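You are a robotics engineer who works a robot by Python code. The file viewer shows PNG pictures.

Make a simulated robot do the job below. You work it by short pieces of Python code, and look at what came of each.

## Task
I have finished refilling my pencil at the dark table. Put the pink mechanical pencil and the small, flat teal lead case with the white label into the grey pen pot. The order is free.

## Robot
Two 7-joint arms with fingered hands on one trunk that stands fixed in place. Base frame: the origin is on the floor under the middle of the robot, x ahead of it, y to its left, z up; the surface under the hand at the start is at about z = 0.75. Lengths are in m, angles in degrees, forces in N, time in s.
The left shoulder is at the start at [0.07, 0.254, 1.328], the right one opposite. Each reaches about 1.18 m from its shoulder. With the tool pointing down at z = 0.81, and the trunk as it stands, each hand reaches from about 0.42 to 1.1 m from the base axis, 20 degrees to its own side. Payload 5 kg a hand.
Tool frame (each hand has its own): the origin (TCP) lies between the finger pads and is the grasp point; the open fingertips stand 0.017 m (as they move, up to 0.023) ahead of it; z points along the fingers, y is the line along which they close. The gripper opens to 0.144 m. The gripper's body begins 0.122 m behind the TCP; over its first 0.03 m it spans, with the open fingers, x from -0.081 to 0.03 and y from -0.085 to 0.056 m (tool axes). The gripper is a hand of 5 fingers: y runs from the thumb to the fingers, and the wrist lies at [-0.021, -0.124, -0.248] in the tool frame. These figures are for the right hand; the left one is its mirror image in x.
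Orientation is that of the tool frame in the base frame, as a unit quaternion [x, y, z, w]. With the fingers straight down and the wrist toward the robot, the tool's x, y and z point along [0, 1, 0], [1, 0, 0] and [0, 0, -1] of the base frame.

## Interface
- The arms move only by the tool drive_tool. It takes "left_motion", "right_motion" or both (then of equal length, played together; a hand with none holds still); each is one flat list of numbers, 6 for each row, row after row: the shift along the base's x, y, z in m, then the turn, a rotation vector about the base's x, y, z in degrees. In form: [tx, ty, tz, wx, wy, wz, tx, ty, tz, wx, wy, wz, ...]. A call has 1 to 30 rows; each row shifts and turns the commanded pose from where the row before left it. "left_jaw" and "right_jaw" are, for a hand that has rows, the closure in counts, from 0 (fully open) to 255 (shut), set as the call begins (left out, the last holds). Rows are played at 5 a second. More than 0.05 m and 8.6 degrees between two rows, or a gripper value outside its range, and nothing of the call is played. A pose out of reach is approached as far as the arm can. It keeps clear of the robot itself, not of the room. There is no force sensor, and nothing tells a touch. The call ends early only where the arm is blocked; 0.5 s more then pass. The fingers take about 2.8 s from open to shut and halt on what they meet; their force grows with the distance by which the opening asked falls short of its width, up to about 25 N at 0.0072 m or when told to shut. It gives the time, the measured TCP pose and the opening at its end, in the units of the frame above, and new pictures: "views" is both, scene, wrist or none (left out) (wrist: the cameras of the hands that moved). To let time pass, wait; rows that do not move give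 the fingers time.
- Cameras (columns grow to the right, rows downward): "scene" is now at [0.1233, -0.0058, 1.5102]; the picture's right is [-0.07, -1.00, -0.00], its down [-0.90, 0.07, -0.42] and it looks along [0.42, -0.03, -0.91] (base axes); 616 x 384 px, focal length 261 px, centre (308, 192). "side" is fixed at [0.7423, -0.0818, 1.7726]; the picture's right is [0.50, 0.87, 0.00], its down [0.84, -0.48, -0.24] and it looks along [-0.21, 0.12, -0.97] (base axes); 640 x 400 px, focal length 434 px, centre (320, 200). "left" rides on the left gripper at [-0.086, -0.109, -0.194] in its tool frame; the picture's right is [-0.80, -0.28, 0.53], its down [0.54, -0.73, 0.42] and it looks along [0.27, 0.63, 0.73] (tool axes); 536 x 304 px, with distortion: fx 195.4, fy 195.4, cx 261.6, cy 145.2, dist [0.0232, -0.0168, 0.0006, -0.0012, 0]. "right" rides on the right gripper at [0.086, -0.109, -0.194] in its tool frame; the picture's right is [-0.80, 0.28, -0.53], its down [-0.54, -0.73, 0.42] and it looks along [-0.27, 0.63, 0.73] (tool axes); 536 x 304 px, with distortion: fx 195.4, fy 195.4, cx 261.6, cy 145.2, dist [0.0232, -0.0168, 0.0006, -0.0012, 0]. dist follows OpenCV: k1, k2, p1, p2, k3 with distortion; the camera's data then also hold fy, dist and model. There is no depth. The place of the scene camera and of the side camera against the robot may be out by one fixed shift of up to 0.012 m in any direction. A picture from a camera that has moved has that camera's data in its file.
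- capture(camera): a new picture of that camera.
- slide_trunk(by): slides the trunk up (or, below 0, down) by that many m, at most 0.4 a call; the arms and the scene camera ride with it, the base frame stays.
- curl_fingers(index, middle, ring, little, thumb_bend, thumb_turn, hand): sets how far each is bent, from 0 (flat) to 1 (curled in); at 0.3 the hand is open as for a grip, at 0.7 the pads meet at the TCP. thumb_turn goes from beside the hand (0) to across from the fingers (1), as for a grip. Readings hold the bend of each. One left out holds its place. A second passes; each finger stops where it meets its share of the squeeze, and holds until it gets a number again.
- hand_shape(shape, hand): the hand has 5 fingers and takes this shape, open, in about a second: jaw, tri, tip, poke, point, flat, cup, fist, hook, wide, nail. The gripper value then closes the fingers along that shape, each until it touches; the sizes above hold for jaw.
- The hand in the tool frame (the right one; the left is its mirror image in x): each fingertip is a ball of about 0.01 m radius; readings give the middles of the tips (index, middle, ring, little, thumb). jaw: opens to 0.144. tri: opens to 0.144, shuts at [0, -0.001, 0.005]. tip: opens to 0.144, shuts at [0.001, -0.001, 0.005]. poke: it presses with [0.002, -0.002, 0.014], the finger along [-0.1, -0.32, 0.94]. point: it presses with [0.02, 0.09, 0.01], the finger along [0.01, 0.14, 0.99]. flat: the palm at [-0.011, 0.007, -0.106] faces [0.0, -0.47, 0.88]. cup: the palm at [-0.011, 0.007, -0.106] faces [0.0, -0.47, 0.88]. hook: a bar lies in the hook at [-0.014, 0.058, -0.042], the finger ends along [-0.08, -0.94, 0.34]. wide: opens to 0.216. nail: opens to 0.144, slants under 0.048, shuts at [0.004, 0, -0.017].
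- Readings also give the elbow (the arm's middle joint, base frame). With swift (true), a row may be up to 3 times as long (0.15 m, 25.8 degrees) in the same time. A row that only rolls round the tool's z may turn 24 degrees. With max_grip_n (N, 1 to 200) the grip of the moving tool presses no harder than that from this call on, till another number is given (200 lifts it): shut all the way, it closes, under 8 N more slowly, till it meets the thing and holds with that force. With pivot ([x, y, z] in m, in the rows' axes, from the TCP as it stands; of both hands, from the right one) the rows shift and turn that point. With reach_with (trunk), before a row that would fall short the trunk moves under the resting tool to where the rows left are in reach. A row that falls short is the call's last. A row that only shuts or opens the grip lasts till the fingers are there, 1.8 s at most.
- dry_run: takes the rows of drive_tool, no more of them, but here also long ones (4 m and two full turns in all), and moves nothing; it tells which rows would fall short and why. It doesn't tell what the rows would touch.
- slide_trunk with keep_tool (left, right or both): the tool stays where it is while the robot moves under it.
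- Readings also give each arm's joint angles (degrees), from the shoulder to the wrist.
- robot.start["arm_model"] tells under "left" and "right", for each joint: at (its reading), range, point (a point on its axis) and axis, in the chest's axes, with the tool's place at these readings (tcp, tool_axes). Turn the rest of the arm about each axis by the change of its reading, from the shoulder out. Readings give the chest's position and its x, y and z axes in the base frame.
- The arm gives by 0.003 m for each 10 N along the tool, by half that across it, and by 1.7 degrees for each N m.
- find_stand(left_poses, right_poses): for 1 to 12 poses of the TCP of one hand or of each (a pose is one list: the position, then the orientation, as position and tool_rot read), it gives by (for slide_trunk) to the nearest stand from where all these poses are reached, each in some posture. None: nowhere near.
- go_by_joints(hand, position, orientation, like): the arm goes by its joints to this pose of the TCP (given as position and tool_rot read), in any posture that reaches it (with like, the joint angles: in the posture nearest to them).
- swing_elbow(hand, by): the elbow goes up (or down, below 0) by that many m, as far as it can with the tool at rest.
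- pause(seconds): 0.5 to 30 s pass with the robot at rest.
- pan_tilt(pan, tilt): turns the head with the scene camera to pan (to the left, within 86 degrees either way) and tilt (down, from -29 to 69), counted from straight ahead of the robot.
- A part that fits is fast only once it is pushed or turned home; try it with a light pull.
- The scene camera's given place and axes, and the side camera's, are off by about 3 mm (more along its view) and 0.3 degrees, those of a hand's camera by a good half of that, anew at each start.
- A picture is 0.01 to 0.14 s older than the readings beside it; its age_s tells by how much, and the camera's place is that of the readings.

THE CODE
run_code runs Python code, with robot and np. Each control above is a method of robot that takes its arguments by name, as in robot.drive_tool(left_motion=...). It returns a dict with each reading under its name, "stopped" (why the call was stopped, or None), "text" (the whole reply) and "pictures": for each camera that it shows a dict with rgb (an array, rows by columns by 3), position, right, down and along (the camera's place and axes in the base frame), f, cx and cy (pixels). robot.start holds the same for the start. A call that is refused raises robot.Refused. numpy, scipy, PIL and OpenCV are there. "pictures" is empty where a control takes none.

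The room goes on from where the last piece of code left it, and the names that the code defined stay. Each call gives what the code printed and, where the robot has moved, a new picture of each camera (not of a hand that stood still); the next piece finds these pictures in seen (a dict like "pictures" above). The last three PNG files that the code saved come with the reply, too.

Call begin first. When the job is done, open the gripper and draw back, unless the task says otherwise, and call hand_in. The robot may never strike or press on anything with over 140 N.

Request:
begin()

```text
The code runs in /workdir/runs/start0.
t: 0.0
left_position: [0.6994, 0.2893, 1.123]
left_tool_rot: [0.707, 0.707, -0.001, 0.0]
left_grip_width: 0.1435
left_shape: jaw
left_bend: [0.3, 0.3, 0.3, 0.3, 0.3, 0.97]
left_fingertips: [[-0.0091, 0.0811, 0.0045], [0.0165, 0.0822, 0.0063], [0.0397, 0.0832, -0.0002], [0.0602, 0.08, -0.0252], [-0.0005, -0.0828, 0.0032]]
left_joint angles: [38.8, 25.5, -9.2, 121.1, 28.4, -115.5, 22.5]
left_elbow: [0.3626, 0.4506, 1.0185]
right_position: [0.5968, -0.3346, 1.0857]
right_tool_rot: [0.707, 0.707, -0.001, 0.0]
right_grip_width: 0.1436
right_shape: jaw
right_bend: [0.3, 0.3, 0.3, 0.3, 0.3, 0.97]
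right_fingertips: [[0.0083, 0.0805, 0.005], [-0.0161, 0.082, 0.0057], [-0.0398, 0.0838, -0.0007], [-0.0607, 0.0794, -0.0265], [0.0003, -0.083, 0.0026]]
right_joint angles: [26.6, 50.1, -10.2, 135.2, 46.8, -103.0, 39.9]
right_elbow: [0.2359, -0.6096, 1.0702]
trunk travel left (down, up): [-0.425, 0.515]
chest position: [0.0063, -0.0004, 1.3275]
chest axes: [[1.0, -0.0002, -0.0048], [0.0002, 1.0, 0.0006], [0.0048, -0.0006, 1.0]]
head pan, tilt: [-4.3, 64.7]
at 0 s; pictures: scene, right, left, side
```

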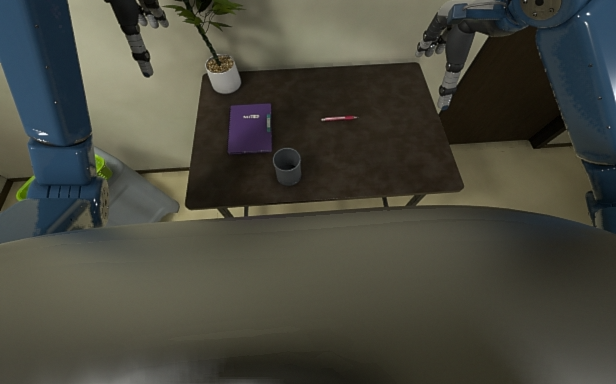

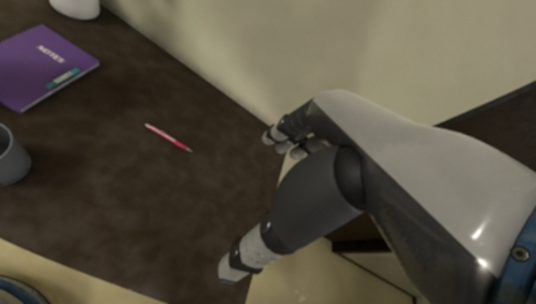

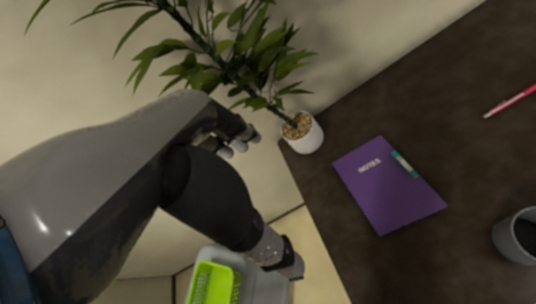

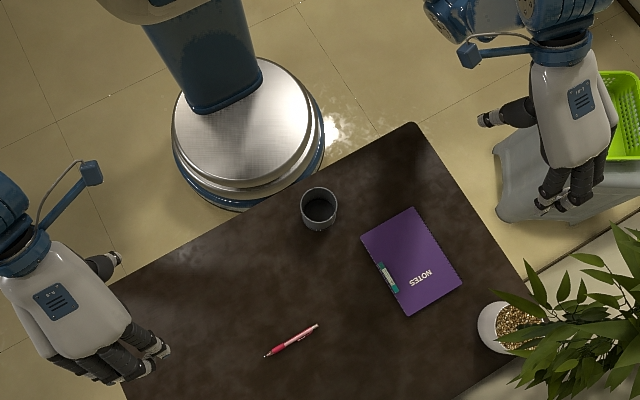

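```python
import numpy as np, cv2, json
from PIL import Image
S=robot.start
print(S.keys())
for k,p in S['pictures'].items():
    print(k,{a:(b if a!='rgb' else b.shape) for a,b in p.items()})
print(S['arm_model'])
def crop(p,box,sc,name):
    im=Image.fromarray(np.asarray(p['rgb']).astype(np.uint8)).crop(box)
    im=im.resize((im.width*sc,im.height*sc),Image.BICUBIC); im.save(name)
P0=S['pictures']
crop(P0['side'],(240,170,480,380),5,'a.png')
crop(P0['scene'],(200,80,380,200),6,'b.png')
```

```text
dict_keys(['stopped', 'text', 't', 'left_position', 'left_tool_rot', 'left_grip_width', 'left_shape', 'left_bend', 'left_fingertips', 'left_joint angles', 'left_elbow', 'right_position', 'right_tool_rot', 'right_grip_width', 'right_shape', 'right_bend', 'right_fingertips', 'right_joint angles', 'right_elbow', 'trunk travel left (down, up)', 'chest position', 'chest axes', 'head pan, tilt', 'pictures', 'arm_model'])
scene {'position': array([ 0.1233, -0.0058,  1.5102]), 'right': array([-7.490e-02, -9.972e-01, -2.000e-04]), 'down': array([-0.9033,  0.0679, -0.4236]), 'along': array([ 0.4225, -0.0315, -0.9058]), 'f': 261.2, 'cx': 308.0, 'cy': 192.0, 'age_s': 0.039, 'rgb': (384, 616, 3)}
right {'position': array([ 0.488 , -0.2488,  1.2796]), 'right': array([ 0.2862, -0.7961,  0.5333]), 'down': array([-0.7263, -0.5433, -0.4211]), 'along': array([ 0.6249, -0.2669, -0.7336]), 'f': 195.4, 'cx': 261.6, 'cy': 145.2, 'fy': 195.4, 'dist': array([ 0.0232, -0.0168,  0.0006, -0.0012,  0.    ]), 'model': 'radial', 'age_s': 0.013, 'rgb': (304, 536, 3)}
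left {'position': array([0.591 , 0.2031, 1.3154]), 'right': array([-0.2835, -0.7959, -0.5348]), 'down': array([-0.7255,  0.5427, -0.423 ]), 'along': array([ 0.627 ,  0.2681, -0.7314]), 'f': 195.4, 'cx': 261.6, 'cy': 145.2, 'fy': 195.4, 'dist': array([ 0.0232, -0.0168,  0.0006, -0.0012,  0.    ]), 'model': 'radial', 'age_s': 0.033, 'rgb': (304, 536, 3)}
side {'position': array([ 0.7423, -0.0818,  1.7726]), 'right': array([0.4978, 0.8673, 0.    ]), 'down': array([ 0.8418, -0.4831, -0.2407]), 'along': array([-0.2088,  0.1198, -0.9706]), 'f': 434.5, 'cx': 320.0, 'cy': 200.0, 'age_s': 0.098, 'rgb': (400, 640, 3)}
{'left': {'at': [38.8, 25.49, -9.2, 121.11, 28.39, -115.5, 22.53], 'range': [[-66.0, 170.0], [-23.0, 147.0], [-147.0, 147.0], [2.0, 144.0], [-164.0, 164.0], [-115.0, 115.0], [-172.0, 172.0]], 'point': [[0.0636, 0.1725, 0.0007], [0.0636, 0.2545, 0.0006], [0.1435, 0.3149, -0.0978], [0.3583, 0.4507, -0.3075], [0.4454, 0.4132, -0.2008], [0.5627, 0.3117, 0.0486], [0.5961, 0.3117, 0.005]], 'axis': [[0.0, -1.0, 0.0006], [0.7763, 0.0004, 0.6303], [-0.569, -0.43, 0.701], [0.1437, -0.8913, -0.4301], [-0.3993, 0.3455, -0.8492], [-0.3042, -0.9237, -0.2327], [-0.6087, 0.0005, 0.7934]], 'slides': [False, False, False, False, False, False, False], 'tcp': [0.6891, 0.2903, -0.1985], 'tool_axes': [[0.0001, 1.0, -0.0006], [1.0, -0.0001, 0.0086], [0.0086, -0.0006, -1.0]]}, 'right': {'at': [26.55, 50.15, -10.19, 135.22, 46.76, -103.01, 39.86], 'range': [[-66.0, 170.0], [-23.0, 147.0], [-147.0, 147.0], [2.0, 144.0], [-164.0, 164.0], [-115.0, 115.0], [-172.0, 172.0]], 'point': [[0.0636, -0.1709, 0.0008], [0.0636, -0.253, 0.0009], [0.1042, -0.3608, -0.0793], [0.232, -0.6084, -0.2552], [0.3257, -0.5382, -0.1737], [0.4598, -0.3545, 0.0122], [0.4933, -0.3545, -0.0314]], 'axis': [[0.0, -1.0, 0.0006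], [-0.8923, -0.0003, -0.4513], [0.2892, -0.768, -0.5714], [-0.1831, -0.6303, 0.7545], [0.4565, 0.6252, 0.633], [0.5088, -0.7671, 0.3907], [0.6084, -0.0007, -0.7936]], 'slides': [False, False, False, False, False, False, False], 'tcp': [0.5861, -0.3334, -0.235], 'tool_axes': [[-0.0002, 1.0, -0.001], [1.0, 0.0003, 0.0083], [0.0083, -0.001, -1.0]]}}
at 0 s; pictures: a.png, b.png
```

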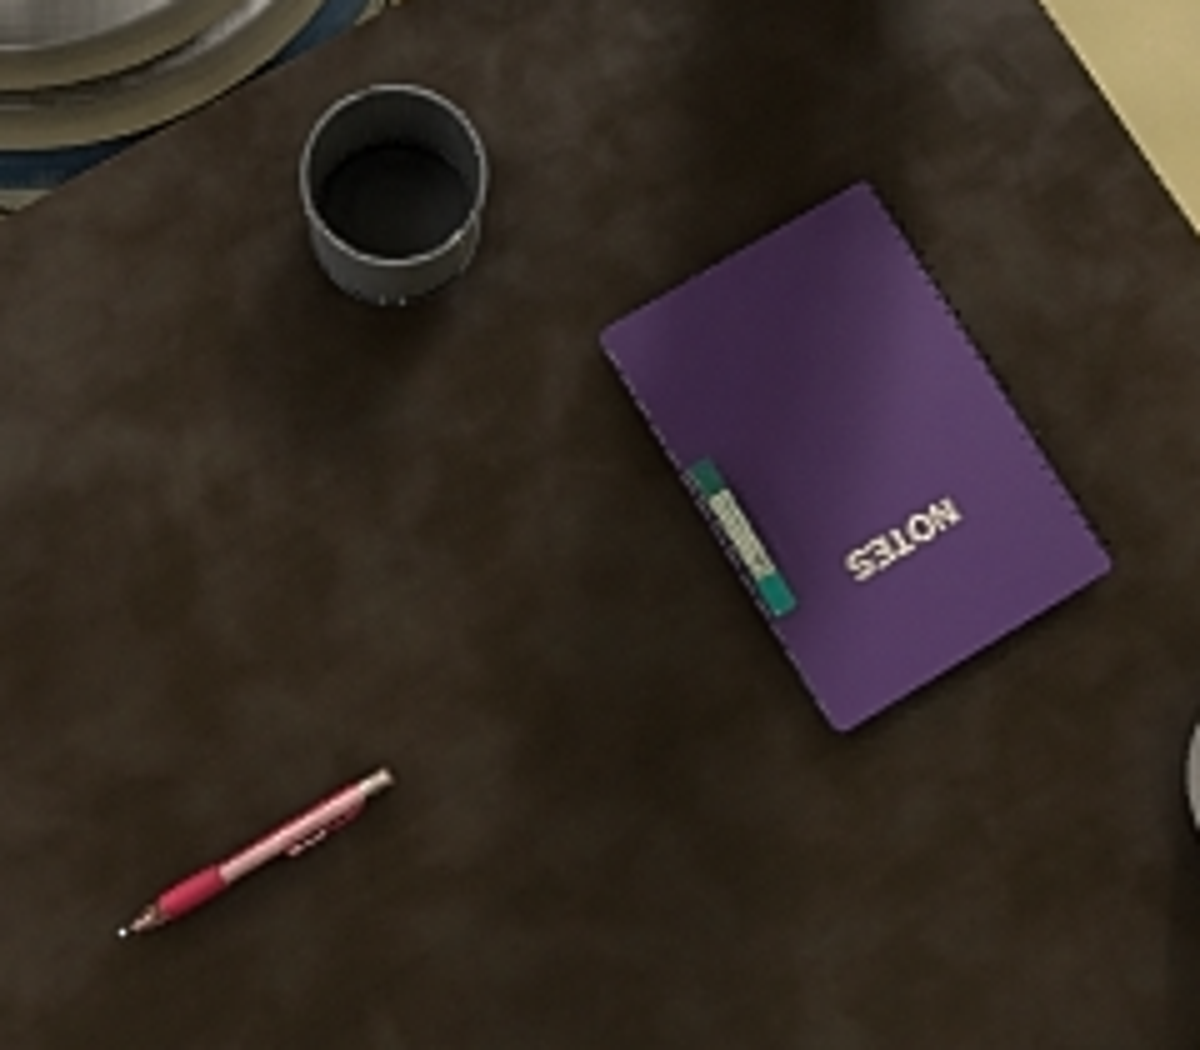

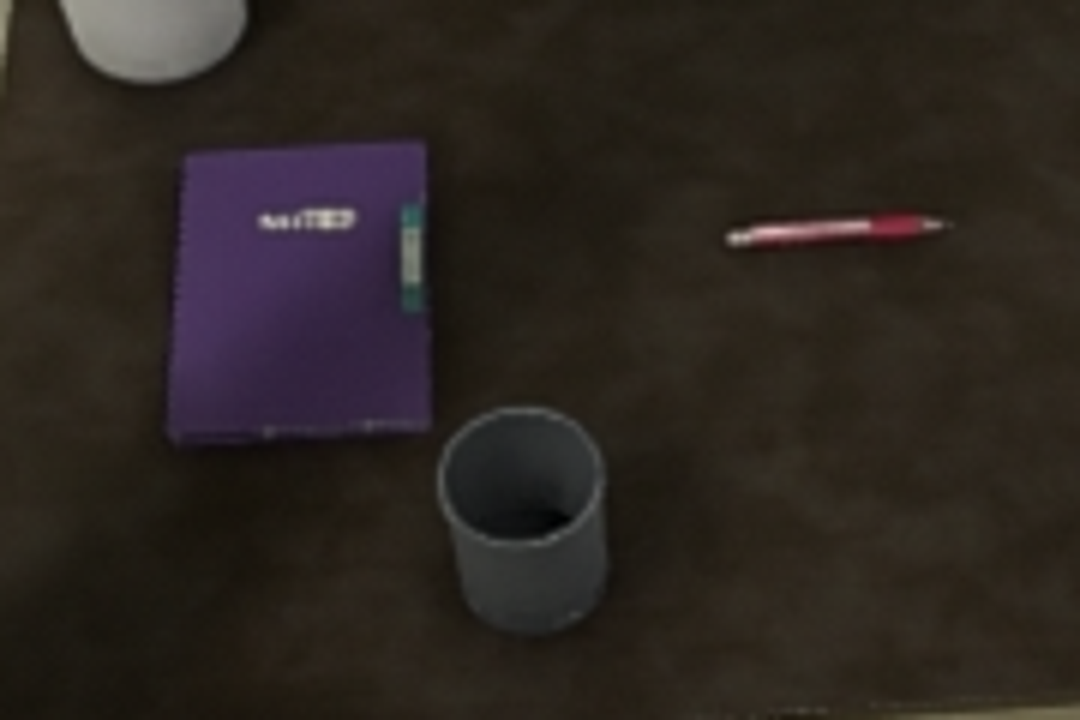

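```python
from scipy.spatial.transform import Rotation as R
def ray(p,u,v):
    if 'dist' in p:
        K=np.array([[p['f'],0,p['cx']],[0,p['fy'],p['cy']],[0,0,1.]])
        x,y=cv2.undistortPoints(np.array([[[u,v]]],float),K,np.array(p['dist'],float))[0,0]
    else:
        x,y=(u-p['cx'])/p['f'],(v-p['cy'])/p['f']
    d=np.array(p['along'])+x*np.array(p['right'])+y*np.array(p['down'])
    return np.array(p['position'],float),d/np.linalg.norm(d)
def onz(p,u,v,z):
    o,d=ray(p,u,v); return o+d*(z-o[2])/d[2]
def tri(*obs):
    A=np.zeros((3,3));b=np.zeros(3);rs=[ray(*o) for o in obs]
    for o,d in rs:
        M=np.eye(3)-np.outer(d,d);A+=M;b+=M@o
    x=np.linalg.solve(A,b)
    return x.round(4),[round(float(np.linalg.norm(np.cross(x-o,d))),4) for o,d in rs]
def proj(p,X):
    X=np.atleast_2d(X)-np.array(p['position'])
    c=np.stack([X@np.array(p['right']),X@np.array(p['down']),X@np.array(p['along'])],1)
    if 'dist' in p:
        K=np.array([[p['f'],0,p['cx']],[0,p['fy'],p['cy']],[0,0,1.]])
        return cv2.projectPoints(c,np.zeros(3),np.zeros(3),K,np.array(p['dist'],float))[0][:,0]
    return np.stack([p['cx']+p['f']*c[:,0]/c[:,2],p['cy']+p['f']*c[:,1]/c[:,2]],1)
sd=lambda X,Y:(P0['side'],240+X/5,170+Y/5)
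sc=lambda X,Y:(P0['scene'],200+X/6,80+Y/6)
for n,a,b in [('tip',(122,933),(950,224)),('end',(391,775),(727,239)),('grip',(222,876),(871,228)),('potrim',(394,175),(522,476)),
 ('nbNR',(600,338),(431,420)),('nbFR',(840,735),(425,141)),('nbFL',(1113,567),(185,154)),('nbNL',(865,180),(168,430)),('caseN',(700,464),(413,309)),('caseF',(787,611),(413,205))]:
    print(n,tri(sd(*a),sc(*b)))
crop(P0['right'],(0,0,230,200),5,'a.png')
crop(P0['left'],(306,70,536,280),5,'b.png')
```

```text
tip (array([ 0.7723, -0.2424,  0.7458]), [0.0001, 0.0001])
end (array([ 0.7734, -0.104 ,  0.7429]), [0.0004, 0.0004])
grip (array([ 0.7732, -0.1926,  0.7455]), [0.0007, 0.0007])
potrim (array([0.5499, 0.0257, 0.8383]), [0.0002, 0.0002])
nbNR (array([0.6492, 0.0812, 0.7482]), [0.0, 0.0])
nbFR (array([0.8594, 0.0813, 0.7512]), [0.0001, 0.0001])
nbFL (array([0.8589, 0.2318, 0.7521]), [0.0007, 0.0007])
nbNL (array([0.6478, 0.2301, 0.7567]), [0.0003, 0.0003])
caseN (array([0.7237, 0.0898, 0.756 ]), [0.0001, 0.0001])
caseF (array([0.8003, 0.0885, 0.7594]), [0.0001, 0.0001])
at 0 s; pictures: a.png, b.png
```

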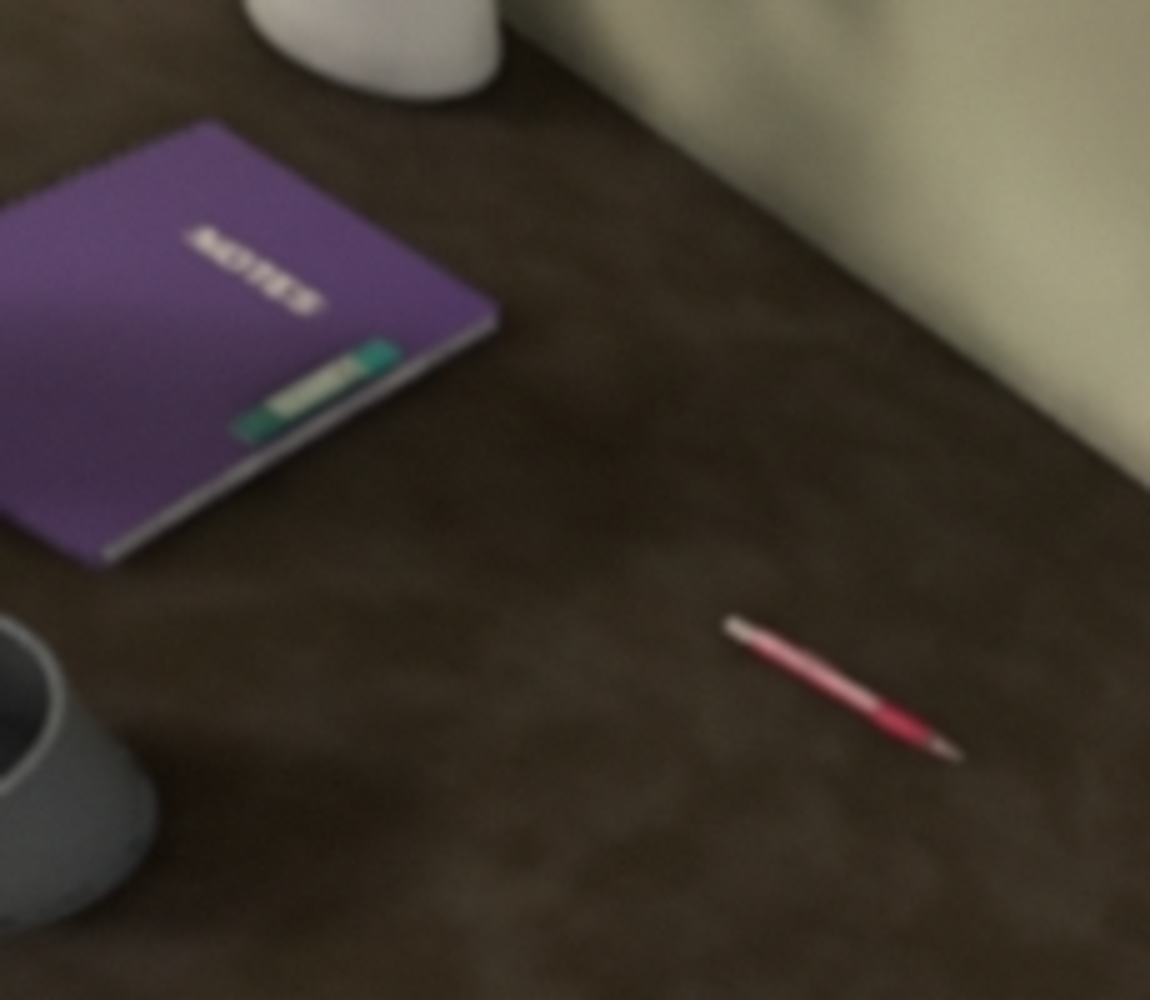

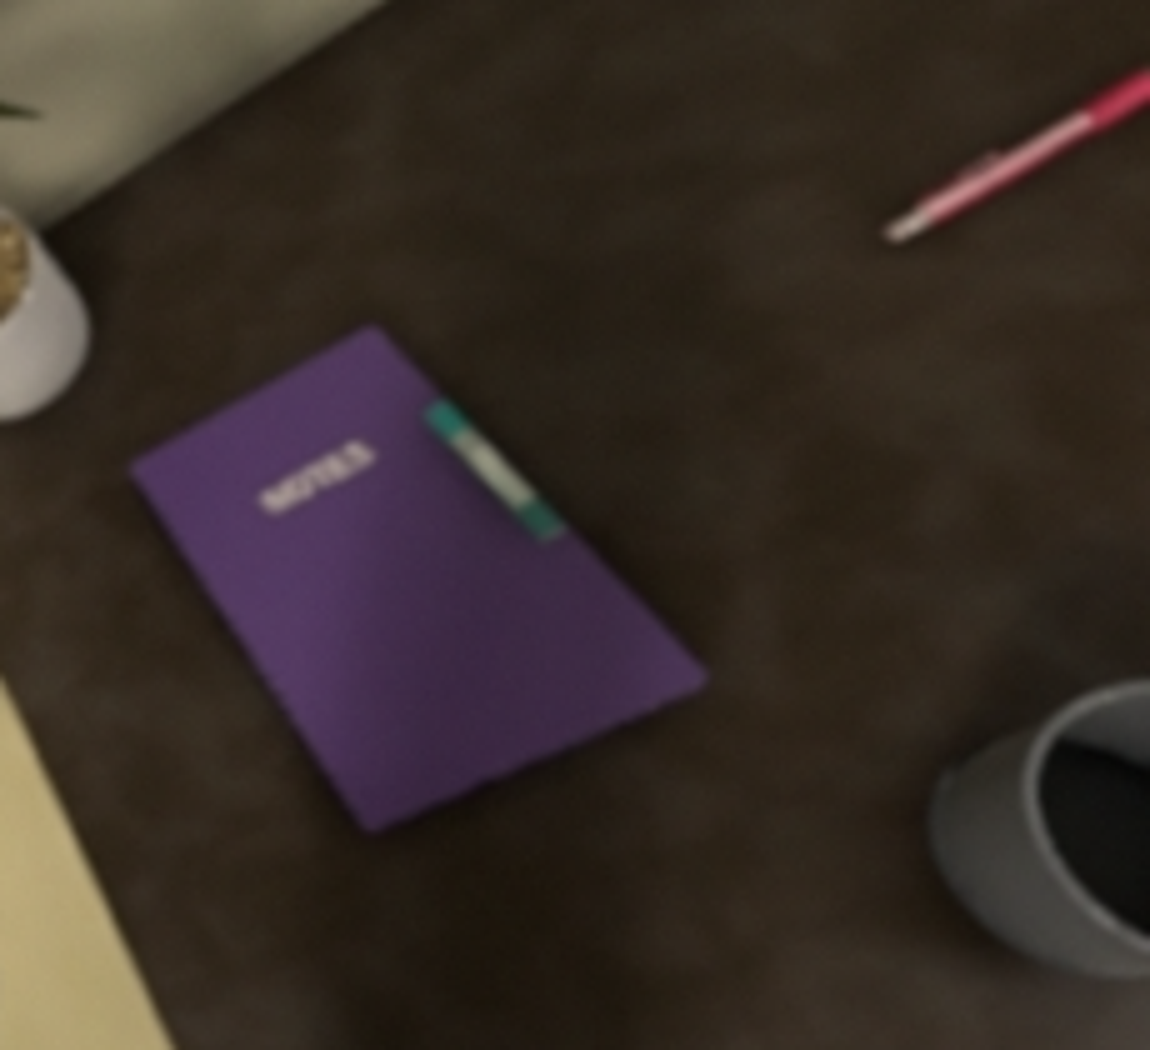

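```python
rr=lambda X,Y:(P0['right'],X/5-.5,Y/5-.5)
ll=lambda X,Y:(P0['left'],306+X/5-.5,70+Y/5-.5)
rr2=lambda X,Y:(P0['right'],X/5,Y/5)
ll2=lambda X,Y:(P0['left'],306+X/5,70+Y/5)
for n,a,b in [('end',(725,622),(886,237)),('grip',(878,710),(1091,123)),('nbFR',(500,308),(375,322)),('nbFL',(210,118),(130,468)),('nbNR',(100,553),(712,680)),('caseN',(240,432),(553,535)),('caseF',(392,346),(435,405))]:
    print(n,tri(rr(*a),ll(*b)),tri(rr2(*a),ll2(*b)))
# pot size
for X,Y in [(301,175),(488,175),(394,85),(394,265)]:
    print(onz(*sd(X,Y),0.838).round(4))
for X,Y in [(440,480),(604,476),(522,408),(522,544)]:
    print(onz(*sc(X,Y),0.838).round(4))
for X,Y in [(688,470),(712,457),(776,618),(798,604)]:
    print(onz(*sd(X,Y),0.758).round(4))
# table corners
print(tri((P0['side'],415,121),(P0['scene'],185,209)))
for u,v in [(185,209),(464,190),(418,62),(203,73)]: print(onz(P0['scene'],u,v,0.74).round(3))
print('plant',onz(P0['side'],520,325,0.84))
```

```text
end (array([ 0.7697, -0.1102,  0.7535]), [0.0022, 0.0022]) (array([ 0.7696, -0.1114,  0.7515]), [0.0015, 0.0015])
grip (array([ 0.7684, -0.1979,  0.7565]), [0.0011, 0.0011]) (array([ 0.7683, -0.1994,  0.7544]), [0.0004, 0.0004])
nbFR (array([0.8541, 0.0727, 0.7647]), [0.0022, 0.0022]) (array([0.8538, 0.072 , 0.763 ]), [0.0014, 0.0014])
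nbFL (array([0.8548, 0.2225, 0.7623]), [0.0006, 0.0006]) (array([0.8543, 0.2219, 0.7609]), [0.0003, 0.0003])
nbNR (array([0.6457, 0.0729, 0.7614]), [0.0001, 0.0001]) (array([0.6452, 0.0724, 0.7601]), [0.0006, 0.0006])
caseN (array([0.7195, 0.0813, 0.7672]), [0.0013, 0.0013]) (array([0.7191, 0.0808, 0.7658]), [0.0007, 0.0007])
caseF (array([0.7974, 0.0802, 0.7682]), [0.0019, 0.0019]) (array([0.797 , 0.0796, 0.7667]), [0.0011, 0.0011])
[ 0.5293 -0.0101  0.838 ]
[0.5705 0.0616 0.838 ]
[0.514  0.0461 0.838 ]
[0.5849 0.0055 0.838 ]
[0.5509 0.067  0.838 ]
[ 0.547  -0.0153  0.838 ]
[0.5911 0.0242 0.838 ]
[0.5109 0.0275 0.838 ]
[0.7233 0.0832 0.758 ]
[0.7238 0.096  0.758 ]
[0.8005 0.0828 0.758 ]
[0.8003 0.0948 0.758 ]
(array([0.4574, 0.3652, 0.7288]), [0.0004, 0.0004])
[0.453 0.359 0.74 ]
[ 0.452 -0.541  0.74 ]
[ 1.055 -0.544  0.74 ]
[1.057 0.36  0.74 ]
plant [0.97773726 0.25904027 0.84      ]
at 0 s; pictures: none, as the robot has not moved
```

```python
r=robot.hand_shape(shape='nail',hand='left')
r=robot.hand_shape(shape='nail',hand='right')
print(r['text'])
last=r
for j in (120,170,200,225):
    r=robot.drive_tool(right_motion=[0]*6*6,right_jaw=j,left_motion=[0]*6*6,left_jaw=j)
    print(j,r['right_grip_width'],r['right_fingertips'],r['right_bend'])
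    print(j,r['left_grip_width'],r['left_fingertips'])
last=r
```

```text
t: 1.8
left_position: [0.6992, 0.2903, 1.1215]
left_tool_rot: [0.707, 0.707, 0.0, -0.001]
left_grip_width: 0.1401
left_shape: nail
left_bend: [0.32, 0.93, 0.95, 0.96, 0.32, 0.97]
left_fingertips: [[0.0002, 0.0763, 0.0059], [0.0131, -0.0061, -0.0663], [0.035, -0.0094, -0.0776], [0.0502, -0.0118, -0.0865], [-0.0005, -0.0828, 0.0032]]
left_joint angles: [38.8, 25.5, -9.2, 121.1, 28.4, -115.6, 22.5]
left_elbow: [0.3626, 0.4506, 1.0185]
right_position: [0.5969, -0.3341, 1.0857]
right_tool_rot: [0.707, 0.707, -0.001, 0.0]
right_grip_width: 0.14
right_shape: nail
right_bend: [0.32, 0.9, 0.94, 0.92, 0.31, 0.97]
right_fingertips: [[0.0008, 0.0765, 0.0051], [-0.0127, -0.0052, -0.0599], [-0.0357, -0.0099, -0.0746], [-0.052, -0.0128, -0.0792], [0.0003, -0.083, 0.0026]]
right_joint angles: [26.7, 50.1, -10.3, 135.2, 46.7, -103.1, 39.9]
right_elbow: [0.2385, -0.6065, 1.0683]
trunk travel left (down, up): [-0.425, 0.515]
chest position: [0.0062, -0.0004, 1.3275]
chest axes: [[1.0, 0.0, -0.0047], [0.0, 1.0, 0.0006], [0.0047, -0.0006, 1.0]]
head pan, tilt: [-4.3, 64.7]
120 0.0756 [[-0.0004, 0.0475, 0.0054], [-0.0127, -0.0052, -0.0672], [-0.035, -0.0101, -0.078], [-0.0511, -0.0123, -0.0874], [0.0, -0.0492, 0.0039]] [0.48, 0.93, 0.95, 0.96, 0.49, 1.0]
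120 0.0737 [[0.0008, 0.0483, 0.0057], [0.0127, -0.0057, -0.0671], [0.035, -0.0094, -0.0776], [0.0502, -0.0118, -0.0865], [-0.0002, -0.0491, 0.0044]]
170 0.0453 [[0.0017, 0.0334, -0.0163], [-0.0127, -0.0052, -0.0672], [-0.035, -0.0101, -0.078], [-0.0511, -0.0123, -0.0874], [0.0016, -0.0355, -0.0173]] [0.66, 0.93, 0.95, 0.96, 0.48, 1.0]
170 0.0451 [[-0.0014, 0.0336, -0.0161], [0.0127, -0.0057, -0.0671], [0.035, -0.0094, -0.0776], [0.0502, -0.0118, -0.0865], [-0.0023, -0.0345, -0.0176]]
200 0.0288 [[0.0027, 0.0263, -0.0153], [-0.0135, -0.0059, -0.0668], [-0.035, -0.0101, -0.078], [-0.0524, -0.0113, -0.088], [0.0032, -0.0271, -0.0181]] [0.71, 0.93, 0.95, 0.96, 0.48, 1.0]
200 0.0298 [[-0.0032, 0.0257, -0.0158], [0.0127, -0.0057, -0.0671], [0.0349, -0.0102, -0.0793], [0.0511, -0.0122, -0.0879], [-0.0035, -0.0274, -0.0175]]
225 0.017 [[0.004, 0.0193, -0.0155], [-0.0121, -0.0063, -0.066], [-0.035, -0.0101, -0.078], [-0.051, -0.0121, -0.0877], [0.0028, -0.0198, -0.0182]] [0.73, 0.93, 0.95, 0.96, 0.5, 1.0]
225 0.0173 [[-0.0039, 0.0189, -0.0152], [0.0128, -0.0059, -0.0676], [0.0349, -0.0102, -0.0793], [0.0525, -0.012, -0.0874], [-0.0028, -0.0193, -0.0179]]
at 11 s; pictures: scene, right, left, side
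```

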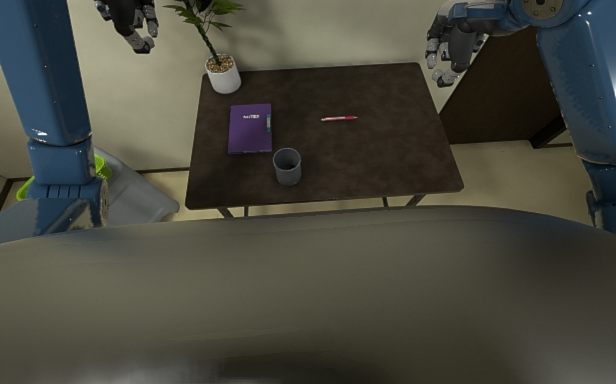

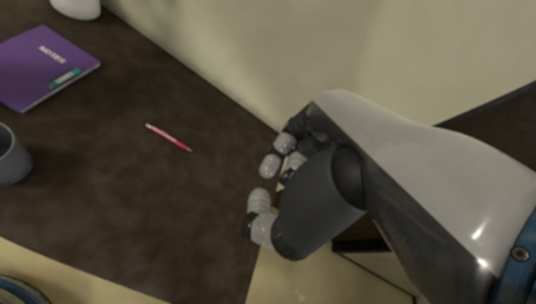

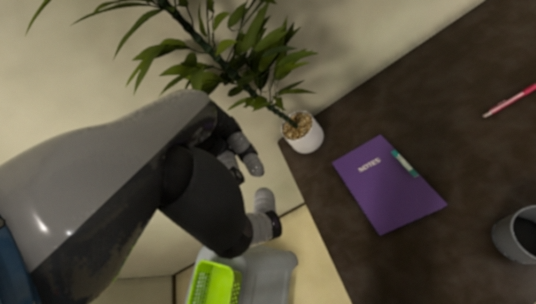

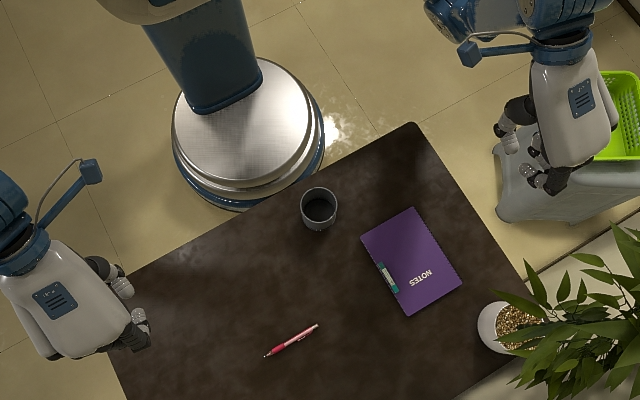

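```python
from scipy.optimize import least_squares
AM=S['arm_model']
def fk(h,q,st=None):
    st=st or last
    m=AM[h];p=np.array(m['tcp']);Rm=np.array(m['tool_axes']).T
    pts=[np.array(x) for x in m['point']]+[p]
    pts=np.array(pts)
    for i in range(6,-1,-1):
        Q=R.from_rotvec(np.array(m['axis'][i])/np.linalg.norm(m['axis'][i])*np.radians(q[i]-m['at'][i])).as_matrix()
        c=np.array(m['point'][i]);pts[i+1:]=(pts[i+1:]-c)@Q.T+c;Rm=Q@Rm
    C=np.array(st['chest axes']).T;o=np.array(st['chest position'])
    return pts@C.T+o,C@Rm
def ik(h,p,Rt,q0,w=0.0003):
    rg=np.array(AM[h]['range']);q0=np.clip(np.array(q0,float),rg[:,0]+3.1,rg[:,1]-3.1)
    def f(q):
        P,Rm=fk(h,q)
        return np.r_[(P[-1]-p)*10,R.from_matrix(Rm@Rt.T).as_rotvec()*3,w*(q-q0)]
    s=least_squares(f,q0,bounds=(rg[:,0]+3,rg[:,1]-3),x_scale=30)
    P,Rm=fk(h,s.x)
    return s.x.round(0),round(float(np.linalg.norm(s.fun[:6])),3),P[3].round(2),P[5].round(2)
Rd=np.array([[0,1,0],[1,0,0],[0,0,-1.]]).T
def Rz(a): return R.from_euler('z',a,degrees=True).as_matrix()
def Ry(a): return R.from_euler('y',a,degrees=True).as_matrix()
def Rx(a): return R.from_euler('x',a,degrees=True).as_matrix()
def ori(h,yaw,tilt):  # tilt>0: index side down
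    return Rz(yaw)@Rx(tilt if h=='left' else -tilt)@Rd
ql=last['left_joint angles'];qr=last['right_joint angles']
print('L pencil',ik('left',np.array([.769,-.14,.745]),ori('left',0,0),ql))
print('R pencil',ik('right',np.array([.769,-.2,.745]),ori('right',0,0),qr))
print('L case',ik('left',np.array([.77,.08,.755]),ori('left',-90,0),ql))
print('R case',ik('right',np.array([.77,.08,.755]),ori('right',90,0),qr))
for t in (55,70,85):
  for y in (-45,-70,-90,-110,-135):
    print(t,y,ik('left',np.array([.546,.018,.89]),ori('left',y,t),ql))
```

```text
L pencil (array([ 31.,  -6., -44.,  74.,  -9., -74.,  46.]), 0.0, array([0.33, 0.18, 0.95]), array([ 0.64, -0.12,  0.99]))
R pencil (array([ 25.,  26., -35.,  94.,  14., -69.,  36.]), 0.0, array([ 0.28, -0.44,  0.95]), array([ 0.64, -0.22,  0.99]))
L case (array([ 36.,   8., -20.,  66.,  54., -88., -73.]), 0.0, array([0.37, 0.31, 0.97]), array([0.79, 0.2 , 1.  ]))
R case (array([ 43.,   2., -36.,  59.,  57., -76., -63.]), 0.001, array([ 0.41, -0.25,  1.  ]), array([ 0.79, -0.04,  1.  ]))
55 -45 (array([  30.,   21.,  -78.,  126.,  -29., -100.,    7.]), 0.0, array([0.3 , 0.39, 0.94]), array([ 0.32, -0.03,  1.05]))
55 -70 (array([ 21.,  33., -68., 134., -19., -71.,  -9.]), 0.0, array([0.23, 0.48, 0.95]), array([0.32, 0.07, 1.05]))
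55 -90 (array([ 19.,  42., -61., 135.,   1., -49., -27.]), 0.0, array([0.21, 0.54, 0.99]), array([0.35, 0.14, 1.05]))
55 -110 (array([ 29.,  51., -65., 130.,  34., -31., -53.]), 0.001, array([0.24, 0.6 , 1.05]), array([0.41, 0.2 , 1.05]))
55 -135 (array([   3.,   18.,  -15.,  120.,   74.,  -82., -121.]), 0.0, array([0.13, 0.39, 0.88]), array([0.5 , 0.24, 1.05]))
70 -45 (array([  32.,   19.,  -88.,  121.,  -43., -103.,    5.]), 0.0, array([0.31, 0.38, 0.94]), array([ 0.3 , -0.05,  0.99]))
70 -70 (array([ 20.,  33., -76., 130., -40., -69.,  -6.]), 0.0, array([0.22, 0.48, 0.95]), array([0.29, 0.06, 0.99]))
70 -90 (array([ 14.,  43., -65., 132., -26., -40., -19.]), 0.0, array([0.17, 0.55, 0.98]), array([0.32, 0.14, 0.99]))
70 -110 (array([ 26.,  53., -70., 129.,  -5., -16., -30.]), 0.0, array([0.21, 0.61, 1.06]), array([0.38, 0.21, 0.99]))
70 -135 (array([  -5.,    9.,   -5.,  118.,   79.,  -82., -142.]), 0.001, array([0.07, 0.33, 0.86]), array([0.47, 0.27, 0.99]))
85 -45 (array([  33.,   18.,  -95.,  114.,  -55., -105.,    2.]), 0.0, array([0.32, 0.36, 0.94]), array([ 0.28, -0.07,  0.93]))
85 -70 (array([ 22.,  33., -85., 124., -60., -69.,  -1.]), 0.0, array([0.23, 0.48, 0.95]), array([0.27, 0.05, 0.93]))
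85 -90 (array([ 14.,  43., -71., 126., -60., -37.,   1.]), 0.0, array([0.17, 0.55, 0.98]), array([0.3 , 0.14, 0.93]))
85 -110 (array([  4.,  46., -51., 123., -26.,  -1., -31.]), 0.0, array([0.12, 0.57, 0.99]), array([0.36, 0.22, 0.93]))
85 -135 (array([ 26.,  54., -66., 113., -25.,  27., -21.]), 0.0, array([0.21, 0.61, 1.06]), array([0.46, 0.28, 0.93]))
at 11 s; pictures: none, as the robot has not moved
```

```python
def pose(h,st=None):
    st=st or last
    return np.array(st[h+'_position']),R.from_quat(st[h+'_tool_rot']).as_matrix()
def rows_to(h,p,Rt,ds=0.025,da=5,nmin=1):
    p0,R0=pose(h)
    d=np.array(p,float)-p0; w=R.from_matrix(Rt@R0.T).as_rotvec(degrees=True) if Rt is not None else np.zeros(3)
    n=int(max(nmin,np.ceil(np.linalg.norm(d)/ds),np.ceil(np.linalg.norm(w)/da)))
    return [list(np.r_[d,w]/n)]*n
def play(h,rows,**kw):
    global last
    for i in range(0,len(rows),30):
        a={h+'_motion':[float(x) for r_ in rows[i:i+30] for x in r_]}
        k=dict(kw)
        if 'jaw' in k: a[h+'_jaw']=k.pop('jaw')
        last=robot.drive_tool(**a,**k)
        if last['stopped']: print('STOPPED',last['stopped']);break
    return last
def rep(h):
    p,Rm=pose(h);f=np.array(last[h+'_fingertips'])
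    print(h,'t',last['t'],'p',p,'z',Rm[:,2].round(3),'y',Rm[:,1].round(3),'w',last[h+'_grip_width'],'idx',(p+Rm@f[0]).round(4),'thb',(p+Rm@f[4]).round(4),'q',last[h+'_joint angles'])
def move(h,p,Rt,ds=0.025,da=5,**kw):
    r=play(h,rows_to(h,p,Rt,ds,da),**kw);rep(h);return r
def dry(h,p,Rt):
    rows=rows_to(h,p,Rt,0.04,8)
    print(robot.dry_run(**{h+'_motion':[float(x) for r_ in rows for x in r_]})['text'])
dry('right',[.76,.06,.90],ori('right',90,0))
move('right',[.74,-.10,.95],ori('right',60,0),jaw=212)
move('right',[.765,.08,.85],ori('right',90,0))
```

```text
every row is in reach
right fingertips at the last pose, as now bent (base frame): [[0.757, 0.08, 0.915], [0.773, 0.055, 0.967], [0.796, 0.051, 0.978], [0.812, 0.049, 0.988], [0.758, 0.041, 0.918]]
right t 14.5 p [ 0.7387 -0.0983  0.9511] z [ 0.001 -0.002 -1.   ] y [ 0.5    0.866 -0.001] w 0.0217 idx [ 0.747  -0.0777  0.9661] thb [ 0.7246 -0.1164  0.9686] q [42.1, 28.6, -36.1, 100.2, 60.3, -80.8, -17.0]
right t 16.9 p [0.7682 0.0798 0.8504] z [-0.006 -0.002 -1.   ] y [-0.002  1.    -0.002] w 0.0217 idx [0.7651 0.1018 0.8654] thb [0.7653 0.057  0.868 ] q [49.4, 9.0, -47.0, 70.2, 67.9, -77.6, -50.7]
at 17 s; pictures: scene, right, side
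```

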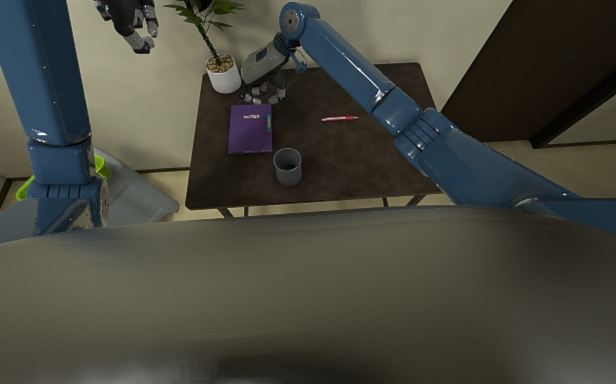

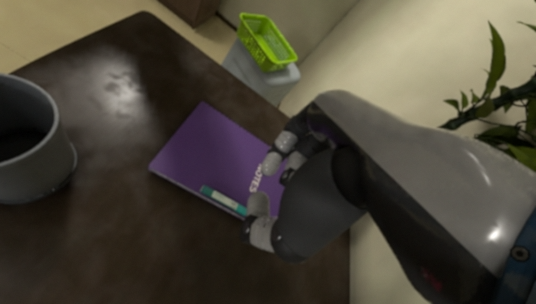

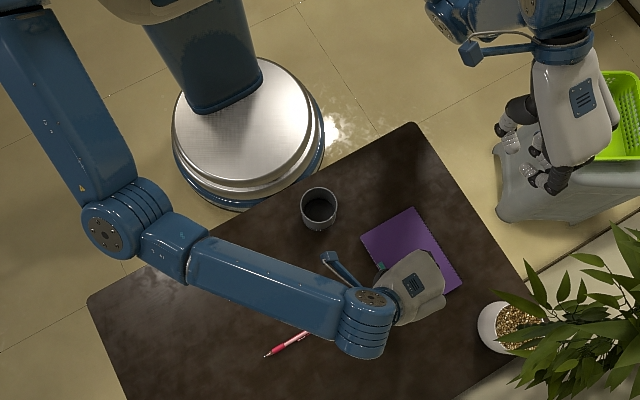

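```python
PA=seen['right']
r=move('right',[.82,.08,.80],ori('right',90,0));
robot.pause(seconds=0.5)
PB=robot.capture(camera='right')['pictures']['right']
r=move('right',[.82,.16,.81],ori('right',90,0));
last=robot.pause(seconds=0.5)
PC=robot.capture(camera='right')['pictures']['right']
crop(PA,(130,90,330,250),6,'a.png');crop(PB,(100,90,300,250),6,'b.png');crop(PC,(80,140,280,300),6,'c.png')
```

```text
right t 18.5 p [0.819  0.0792 0.7969] z [-0.004 -0.    -1.   ] y [-0.002  1.     0.   ] w 0.0217 idx [0.8159 0.1012 0.8119] thb [0.816  0.0564 0.8144] q [52.5, 3.8, -46.3, 52.5, 69.2, -73.3, -62.3]
right t 20.3 p [0.8197 0.159  0.8155] z [ 0.002 -0.006 -1.   ] y [-0.004  1.    -0.006] w 0.0216 idx [0.8165 0.1811 0.8304] thb [0.8167 0.1363 0.8331] q [57.6, -2.2, -53.2, 46.1, 72.2, -68.8, -59.0]
at 21 s; pictures: scene, right, side, a.png, b.png, c.png
```

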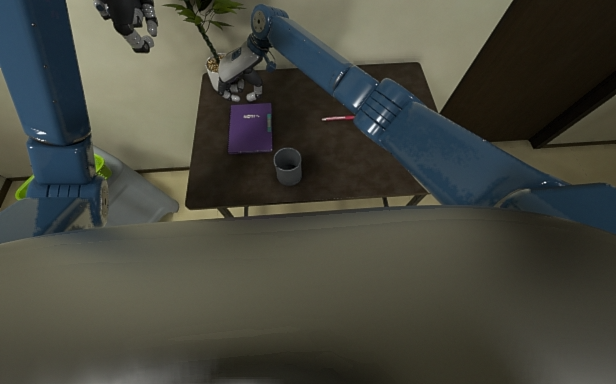

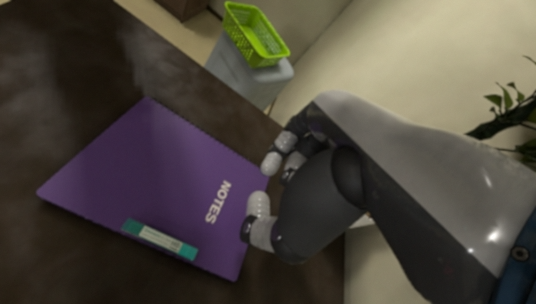

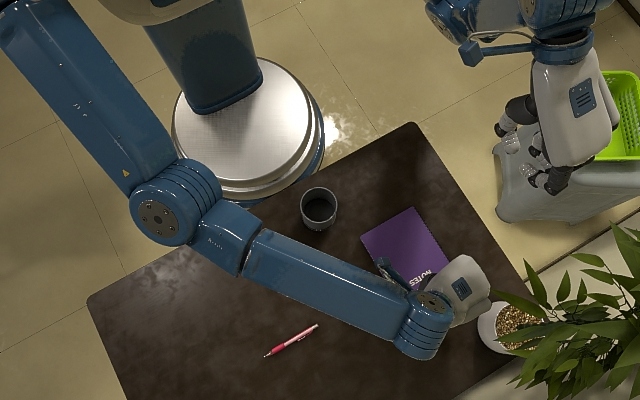

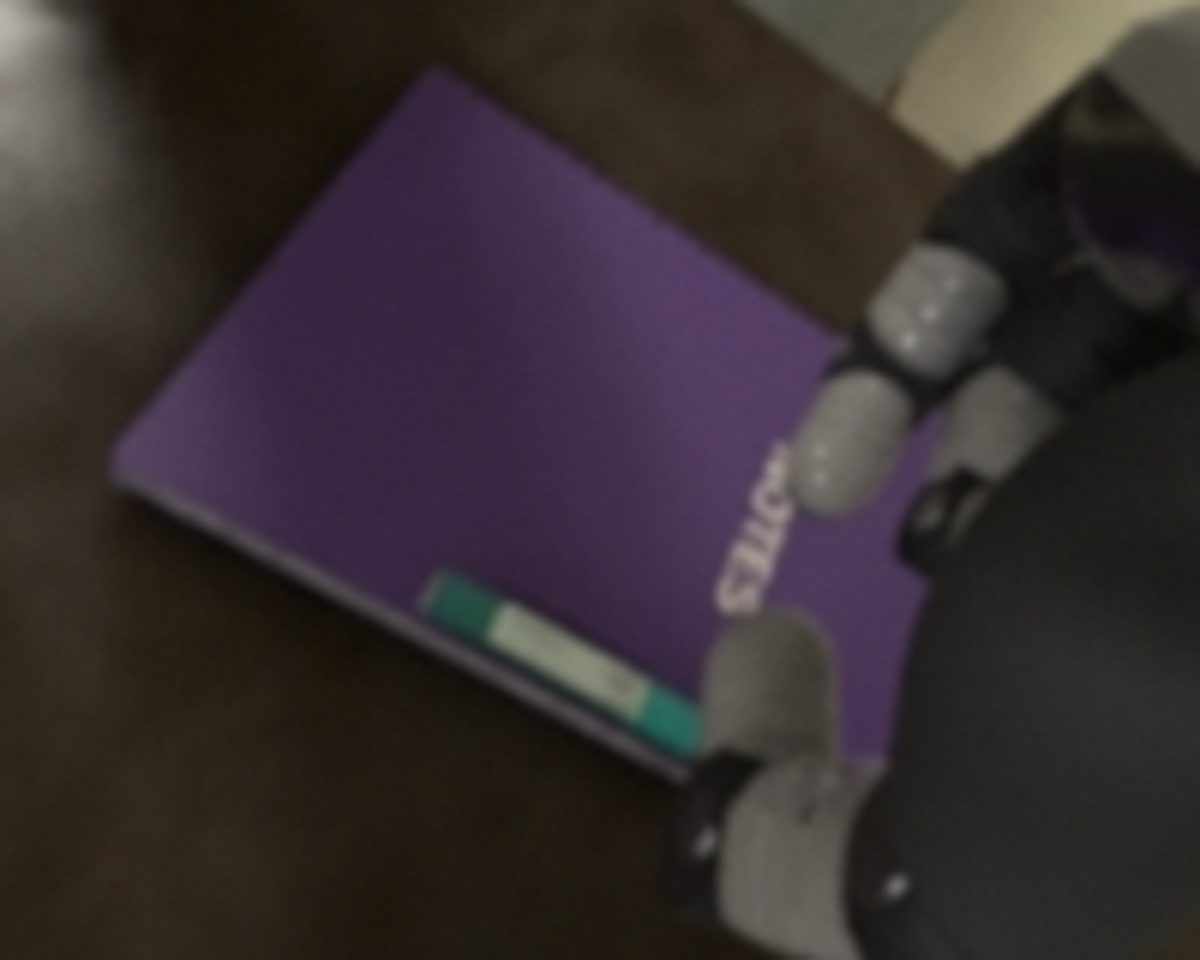

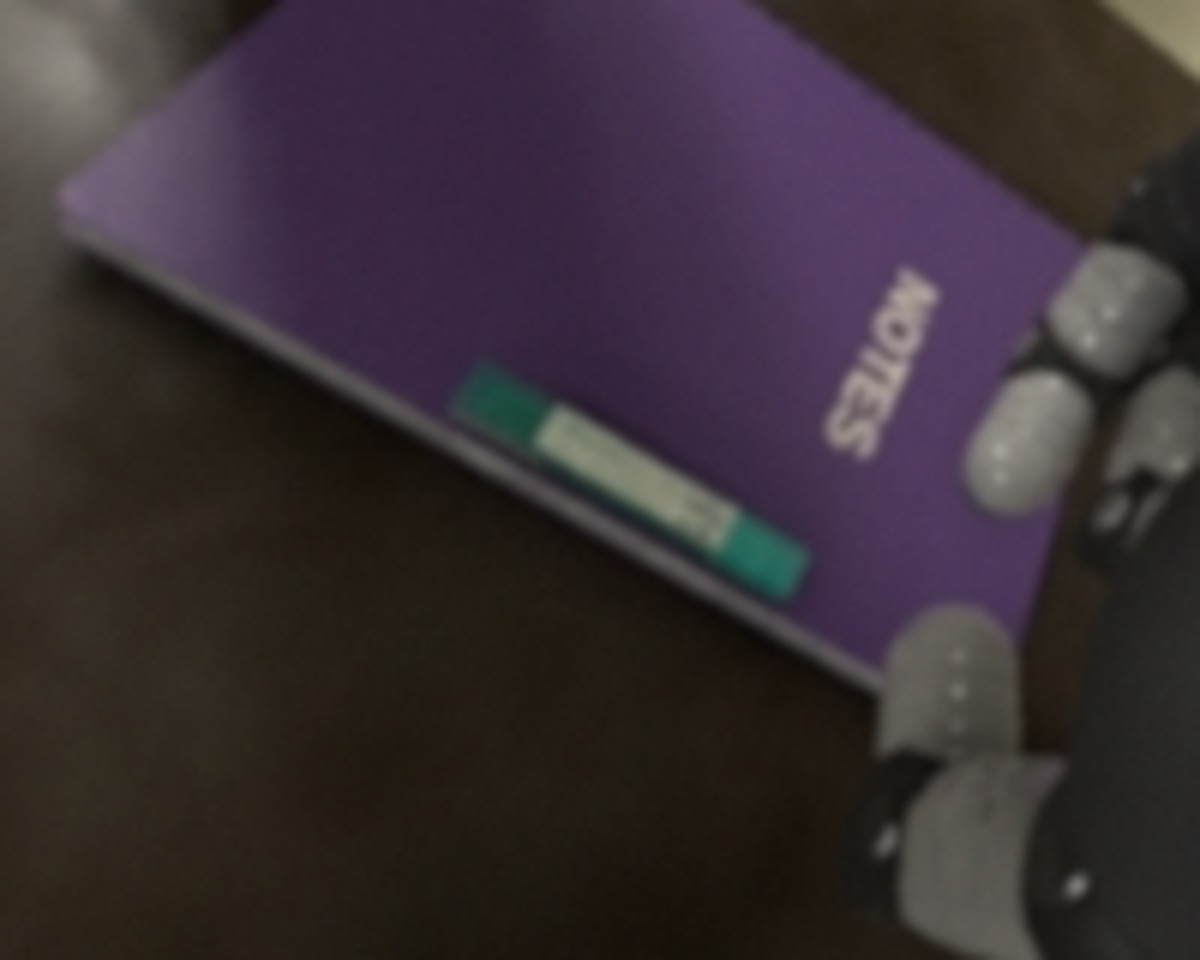

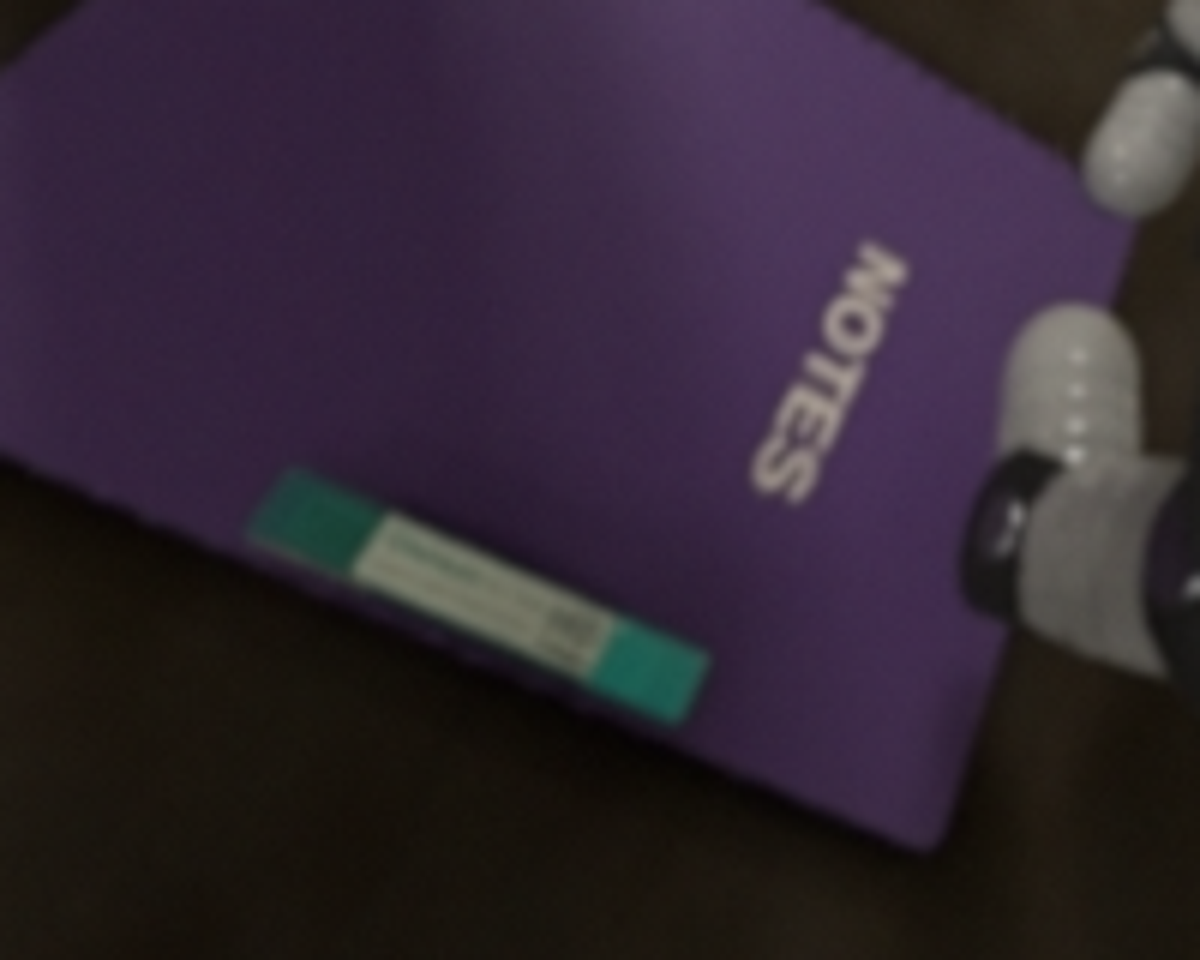

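```python
rep('right')
A=lambda X,Y:(PA,130+X/6,90+Y/6)
B=lambda X,Y:(PB,100+X/6,90+Y/6)
C=lambda X,Y:(PC,80+X/6,140+Y/6)
print('lab1',tri(A(505,602),B(557,403),C(389,511)),tri(B(557,403),C(389,511)))
print('lab2',tri(A(484,640),B(532,444),C(352,576)),tri(B(532,444),C(352,576)))
print('lab3',tri(A(652,682),B(741,510),C(619,620)),tri(B(741,510),C(619,620)))
print('lab4',tri(A(634,723),B(719,555),C(587,682)),tri(B(719,555),C(587,682)))
print('c1',tri(B(482,361),C(292,465)),'c2',tri(B(452,404),C(247,535)))
print('c3',tri(B(810,550),C(711,657)),'c4',tri(B(786,601),C(678,728)))
print('N',tri(B(905,268),C(866,241)),tri(B(940,288),C(909,262)))
print('S',tri(B(850,440),C(783,478)))
print('nbNR',tri(A(112,457),B(57,195)))
for z in (0.758,0.761):
    print(z,onz(*B(57,195),z).round(4),onz(*C(935,858),z).round(4),onz(*C(0,458),z).round(4),onz(*C(640,733),z).round(4))
def settle():
    global last
    last=robot.pause(seconds=0.6)
move('right',[.78,.08,.80],ori('right',90,0));settle();rep('right')
```

```text
right t 20.8 p [0.8198 0.1589 0.8153] z [ 0.004  0.    -1.   ] y [-0.002  1.    -0.   ] w 0.0216 idx [0.8166 0.1809 0.8303] thb [0.8167 0.1361 0.8328] q [57.5, -2.1, -53.0, 46.2, 72.3, -68.7, -59.2]
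lab1 (array([0.7376, 0.0831, 0.7708]), [0.0004, 0.0004, 0.0003]) (array([0.7375, 0.0833, 0.7695]), [0.0001, 0.0001])
lab2 (array([0.738 , 0.0733, 0.7694]), [0.0003, 0.0001, 0.0003]) (array([0.7381, 0.0731, 0.7696]), [0.0001, 0.0001])
lab3 (array([0.7796, 0.0824, 0.773 ]), [0.0006, 0.0006, 0.0004]) (array([0.7798, 0.0823, 0.772 ]), [0.0003, 0.0003])
lab4 (array([0.7803, 0.0726, 0.77  ]), [0.0004, 0.0005, 0.0004]) (array([0.7804, 0.0726, 0.7693]), [0.0004, 0.0004])
c1 (array([0.721 , 0.0838, 0.7677]), [0.0003, 0.0003]) c2 (array([0.7216, 0.0727, 0.7683]), [0.0001, 0.0001])
c3 (array([0.7975, 0.0832, 0.7707]), [0.0, 0.0]) c4 (array([0.7982, 0.0719, 0.7678]), [0.0001, 0.0001])
N (array([0.7919, 0.1709, 0.763 ]), [0.0004, 0.0004]) (array([0.8029, 0.1714, 0.7638]), [0.0002, 0.0002])
S (array([0.7982, 0.1178, 0.7613]), [0.0002, 0.0002])
nbNR (array([0.6474, 0.0721, 0.7635]), [0.0, 0.0])
0.758 [0.6453 0.0746 0.758 ] [0.8585 0.0701 0.758 ] [0.6851 0.0699 0.758 ] [0.7949 0.0698 0.758 ]
0.761 [0.6465 0.0733 0.761 ] [0.857  0.0699 0.761 ] [0.6857 0.0697 0.761 ] [0.7942 0.0696 0.761 ]
right t 22.0 p [0.7815 0.08   0.7981] z [ 0.006  0.006 -1.   ] y [0.006 1.    0.006] w 0.0216 idx [0.7784 0.1019 0.8132] thb [0.7782 0.0571 0.8154] q [50.6, 9.3, -52.7, 63.5, 72.2, -70.1, -55.0]
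right t 22.6 p [0.7818 0.0805 0.7984] z [ 0.002  0.002 -1.   ] y [0.004 1.    0.002] w 0.0216 idx [0.7788 0.1025 0.8134] thb [0.7786 0.0577 0.8158] q [50.8, 9.2, -52.8, 63.2, 72.3, -70.3, -55.1]
at 23 s; pictures: scene, right, side
```

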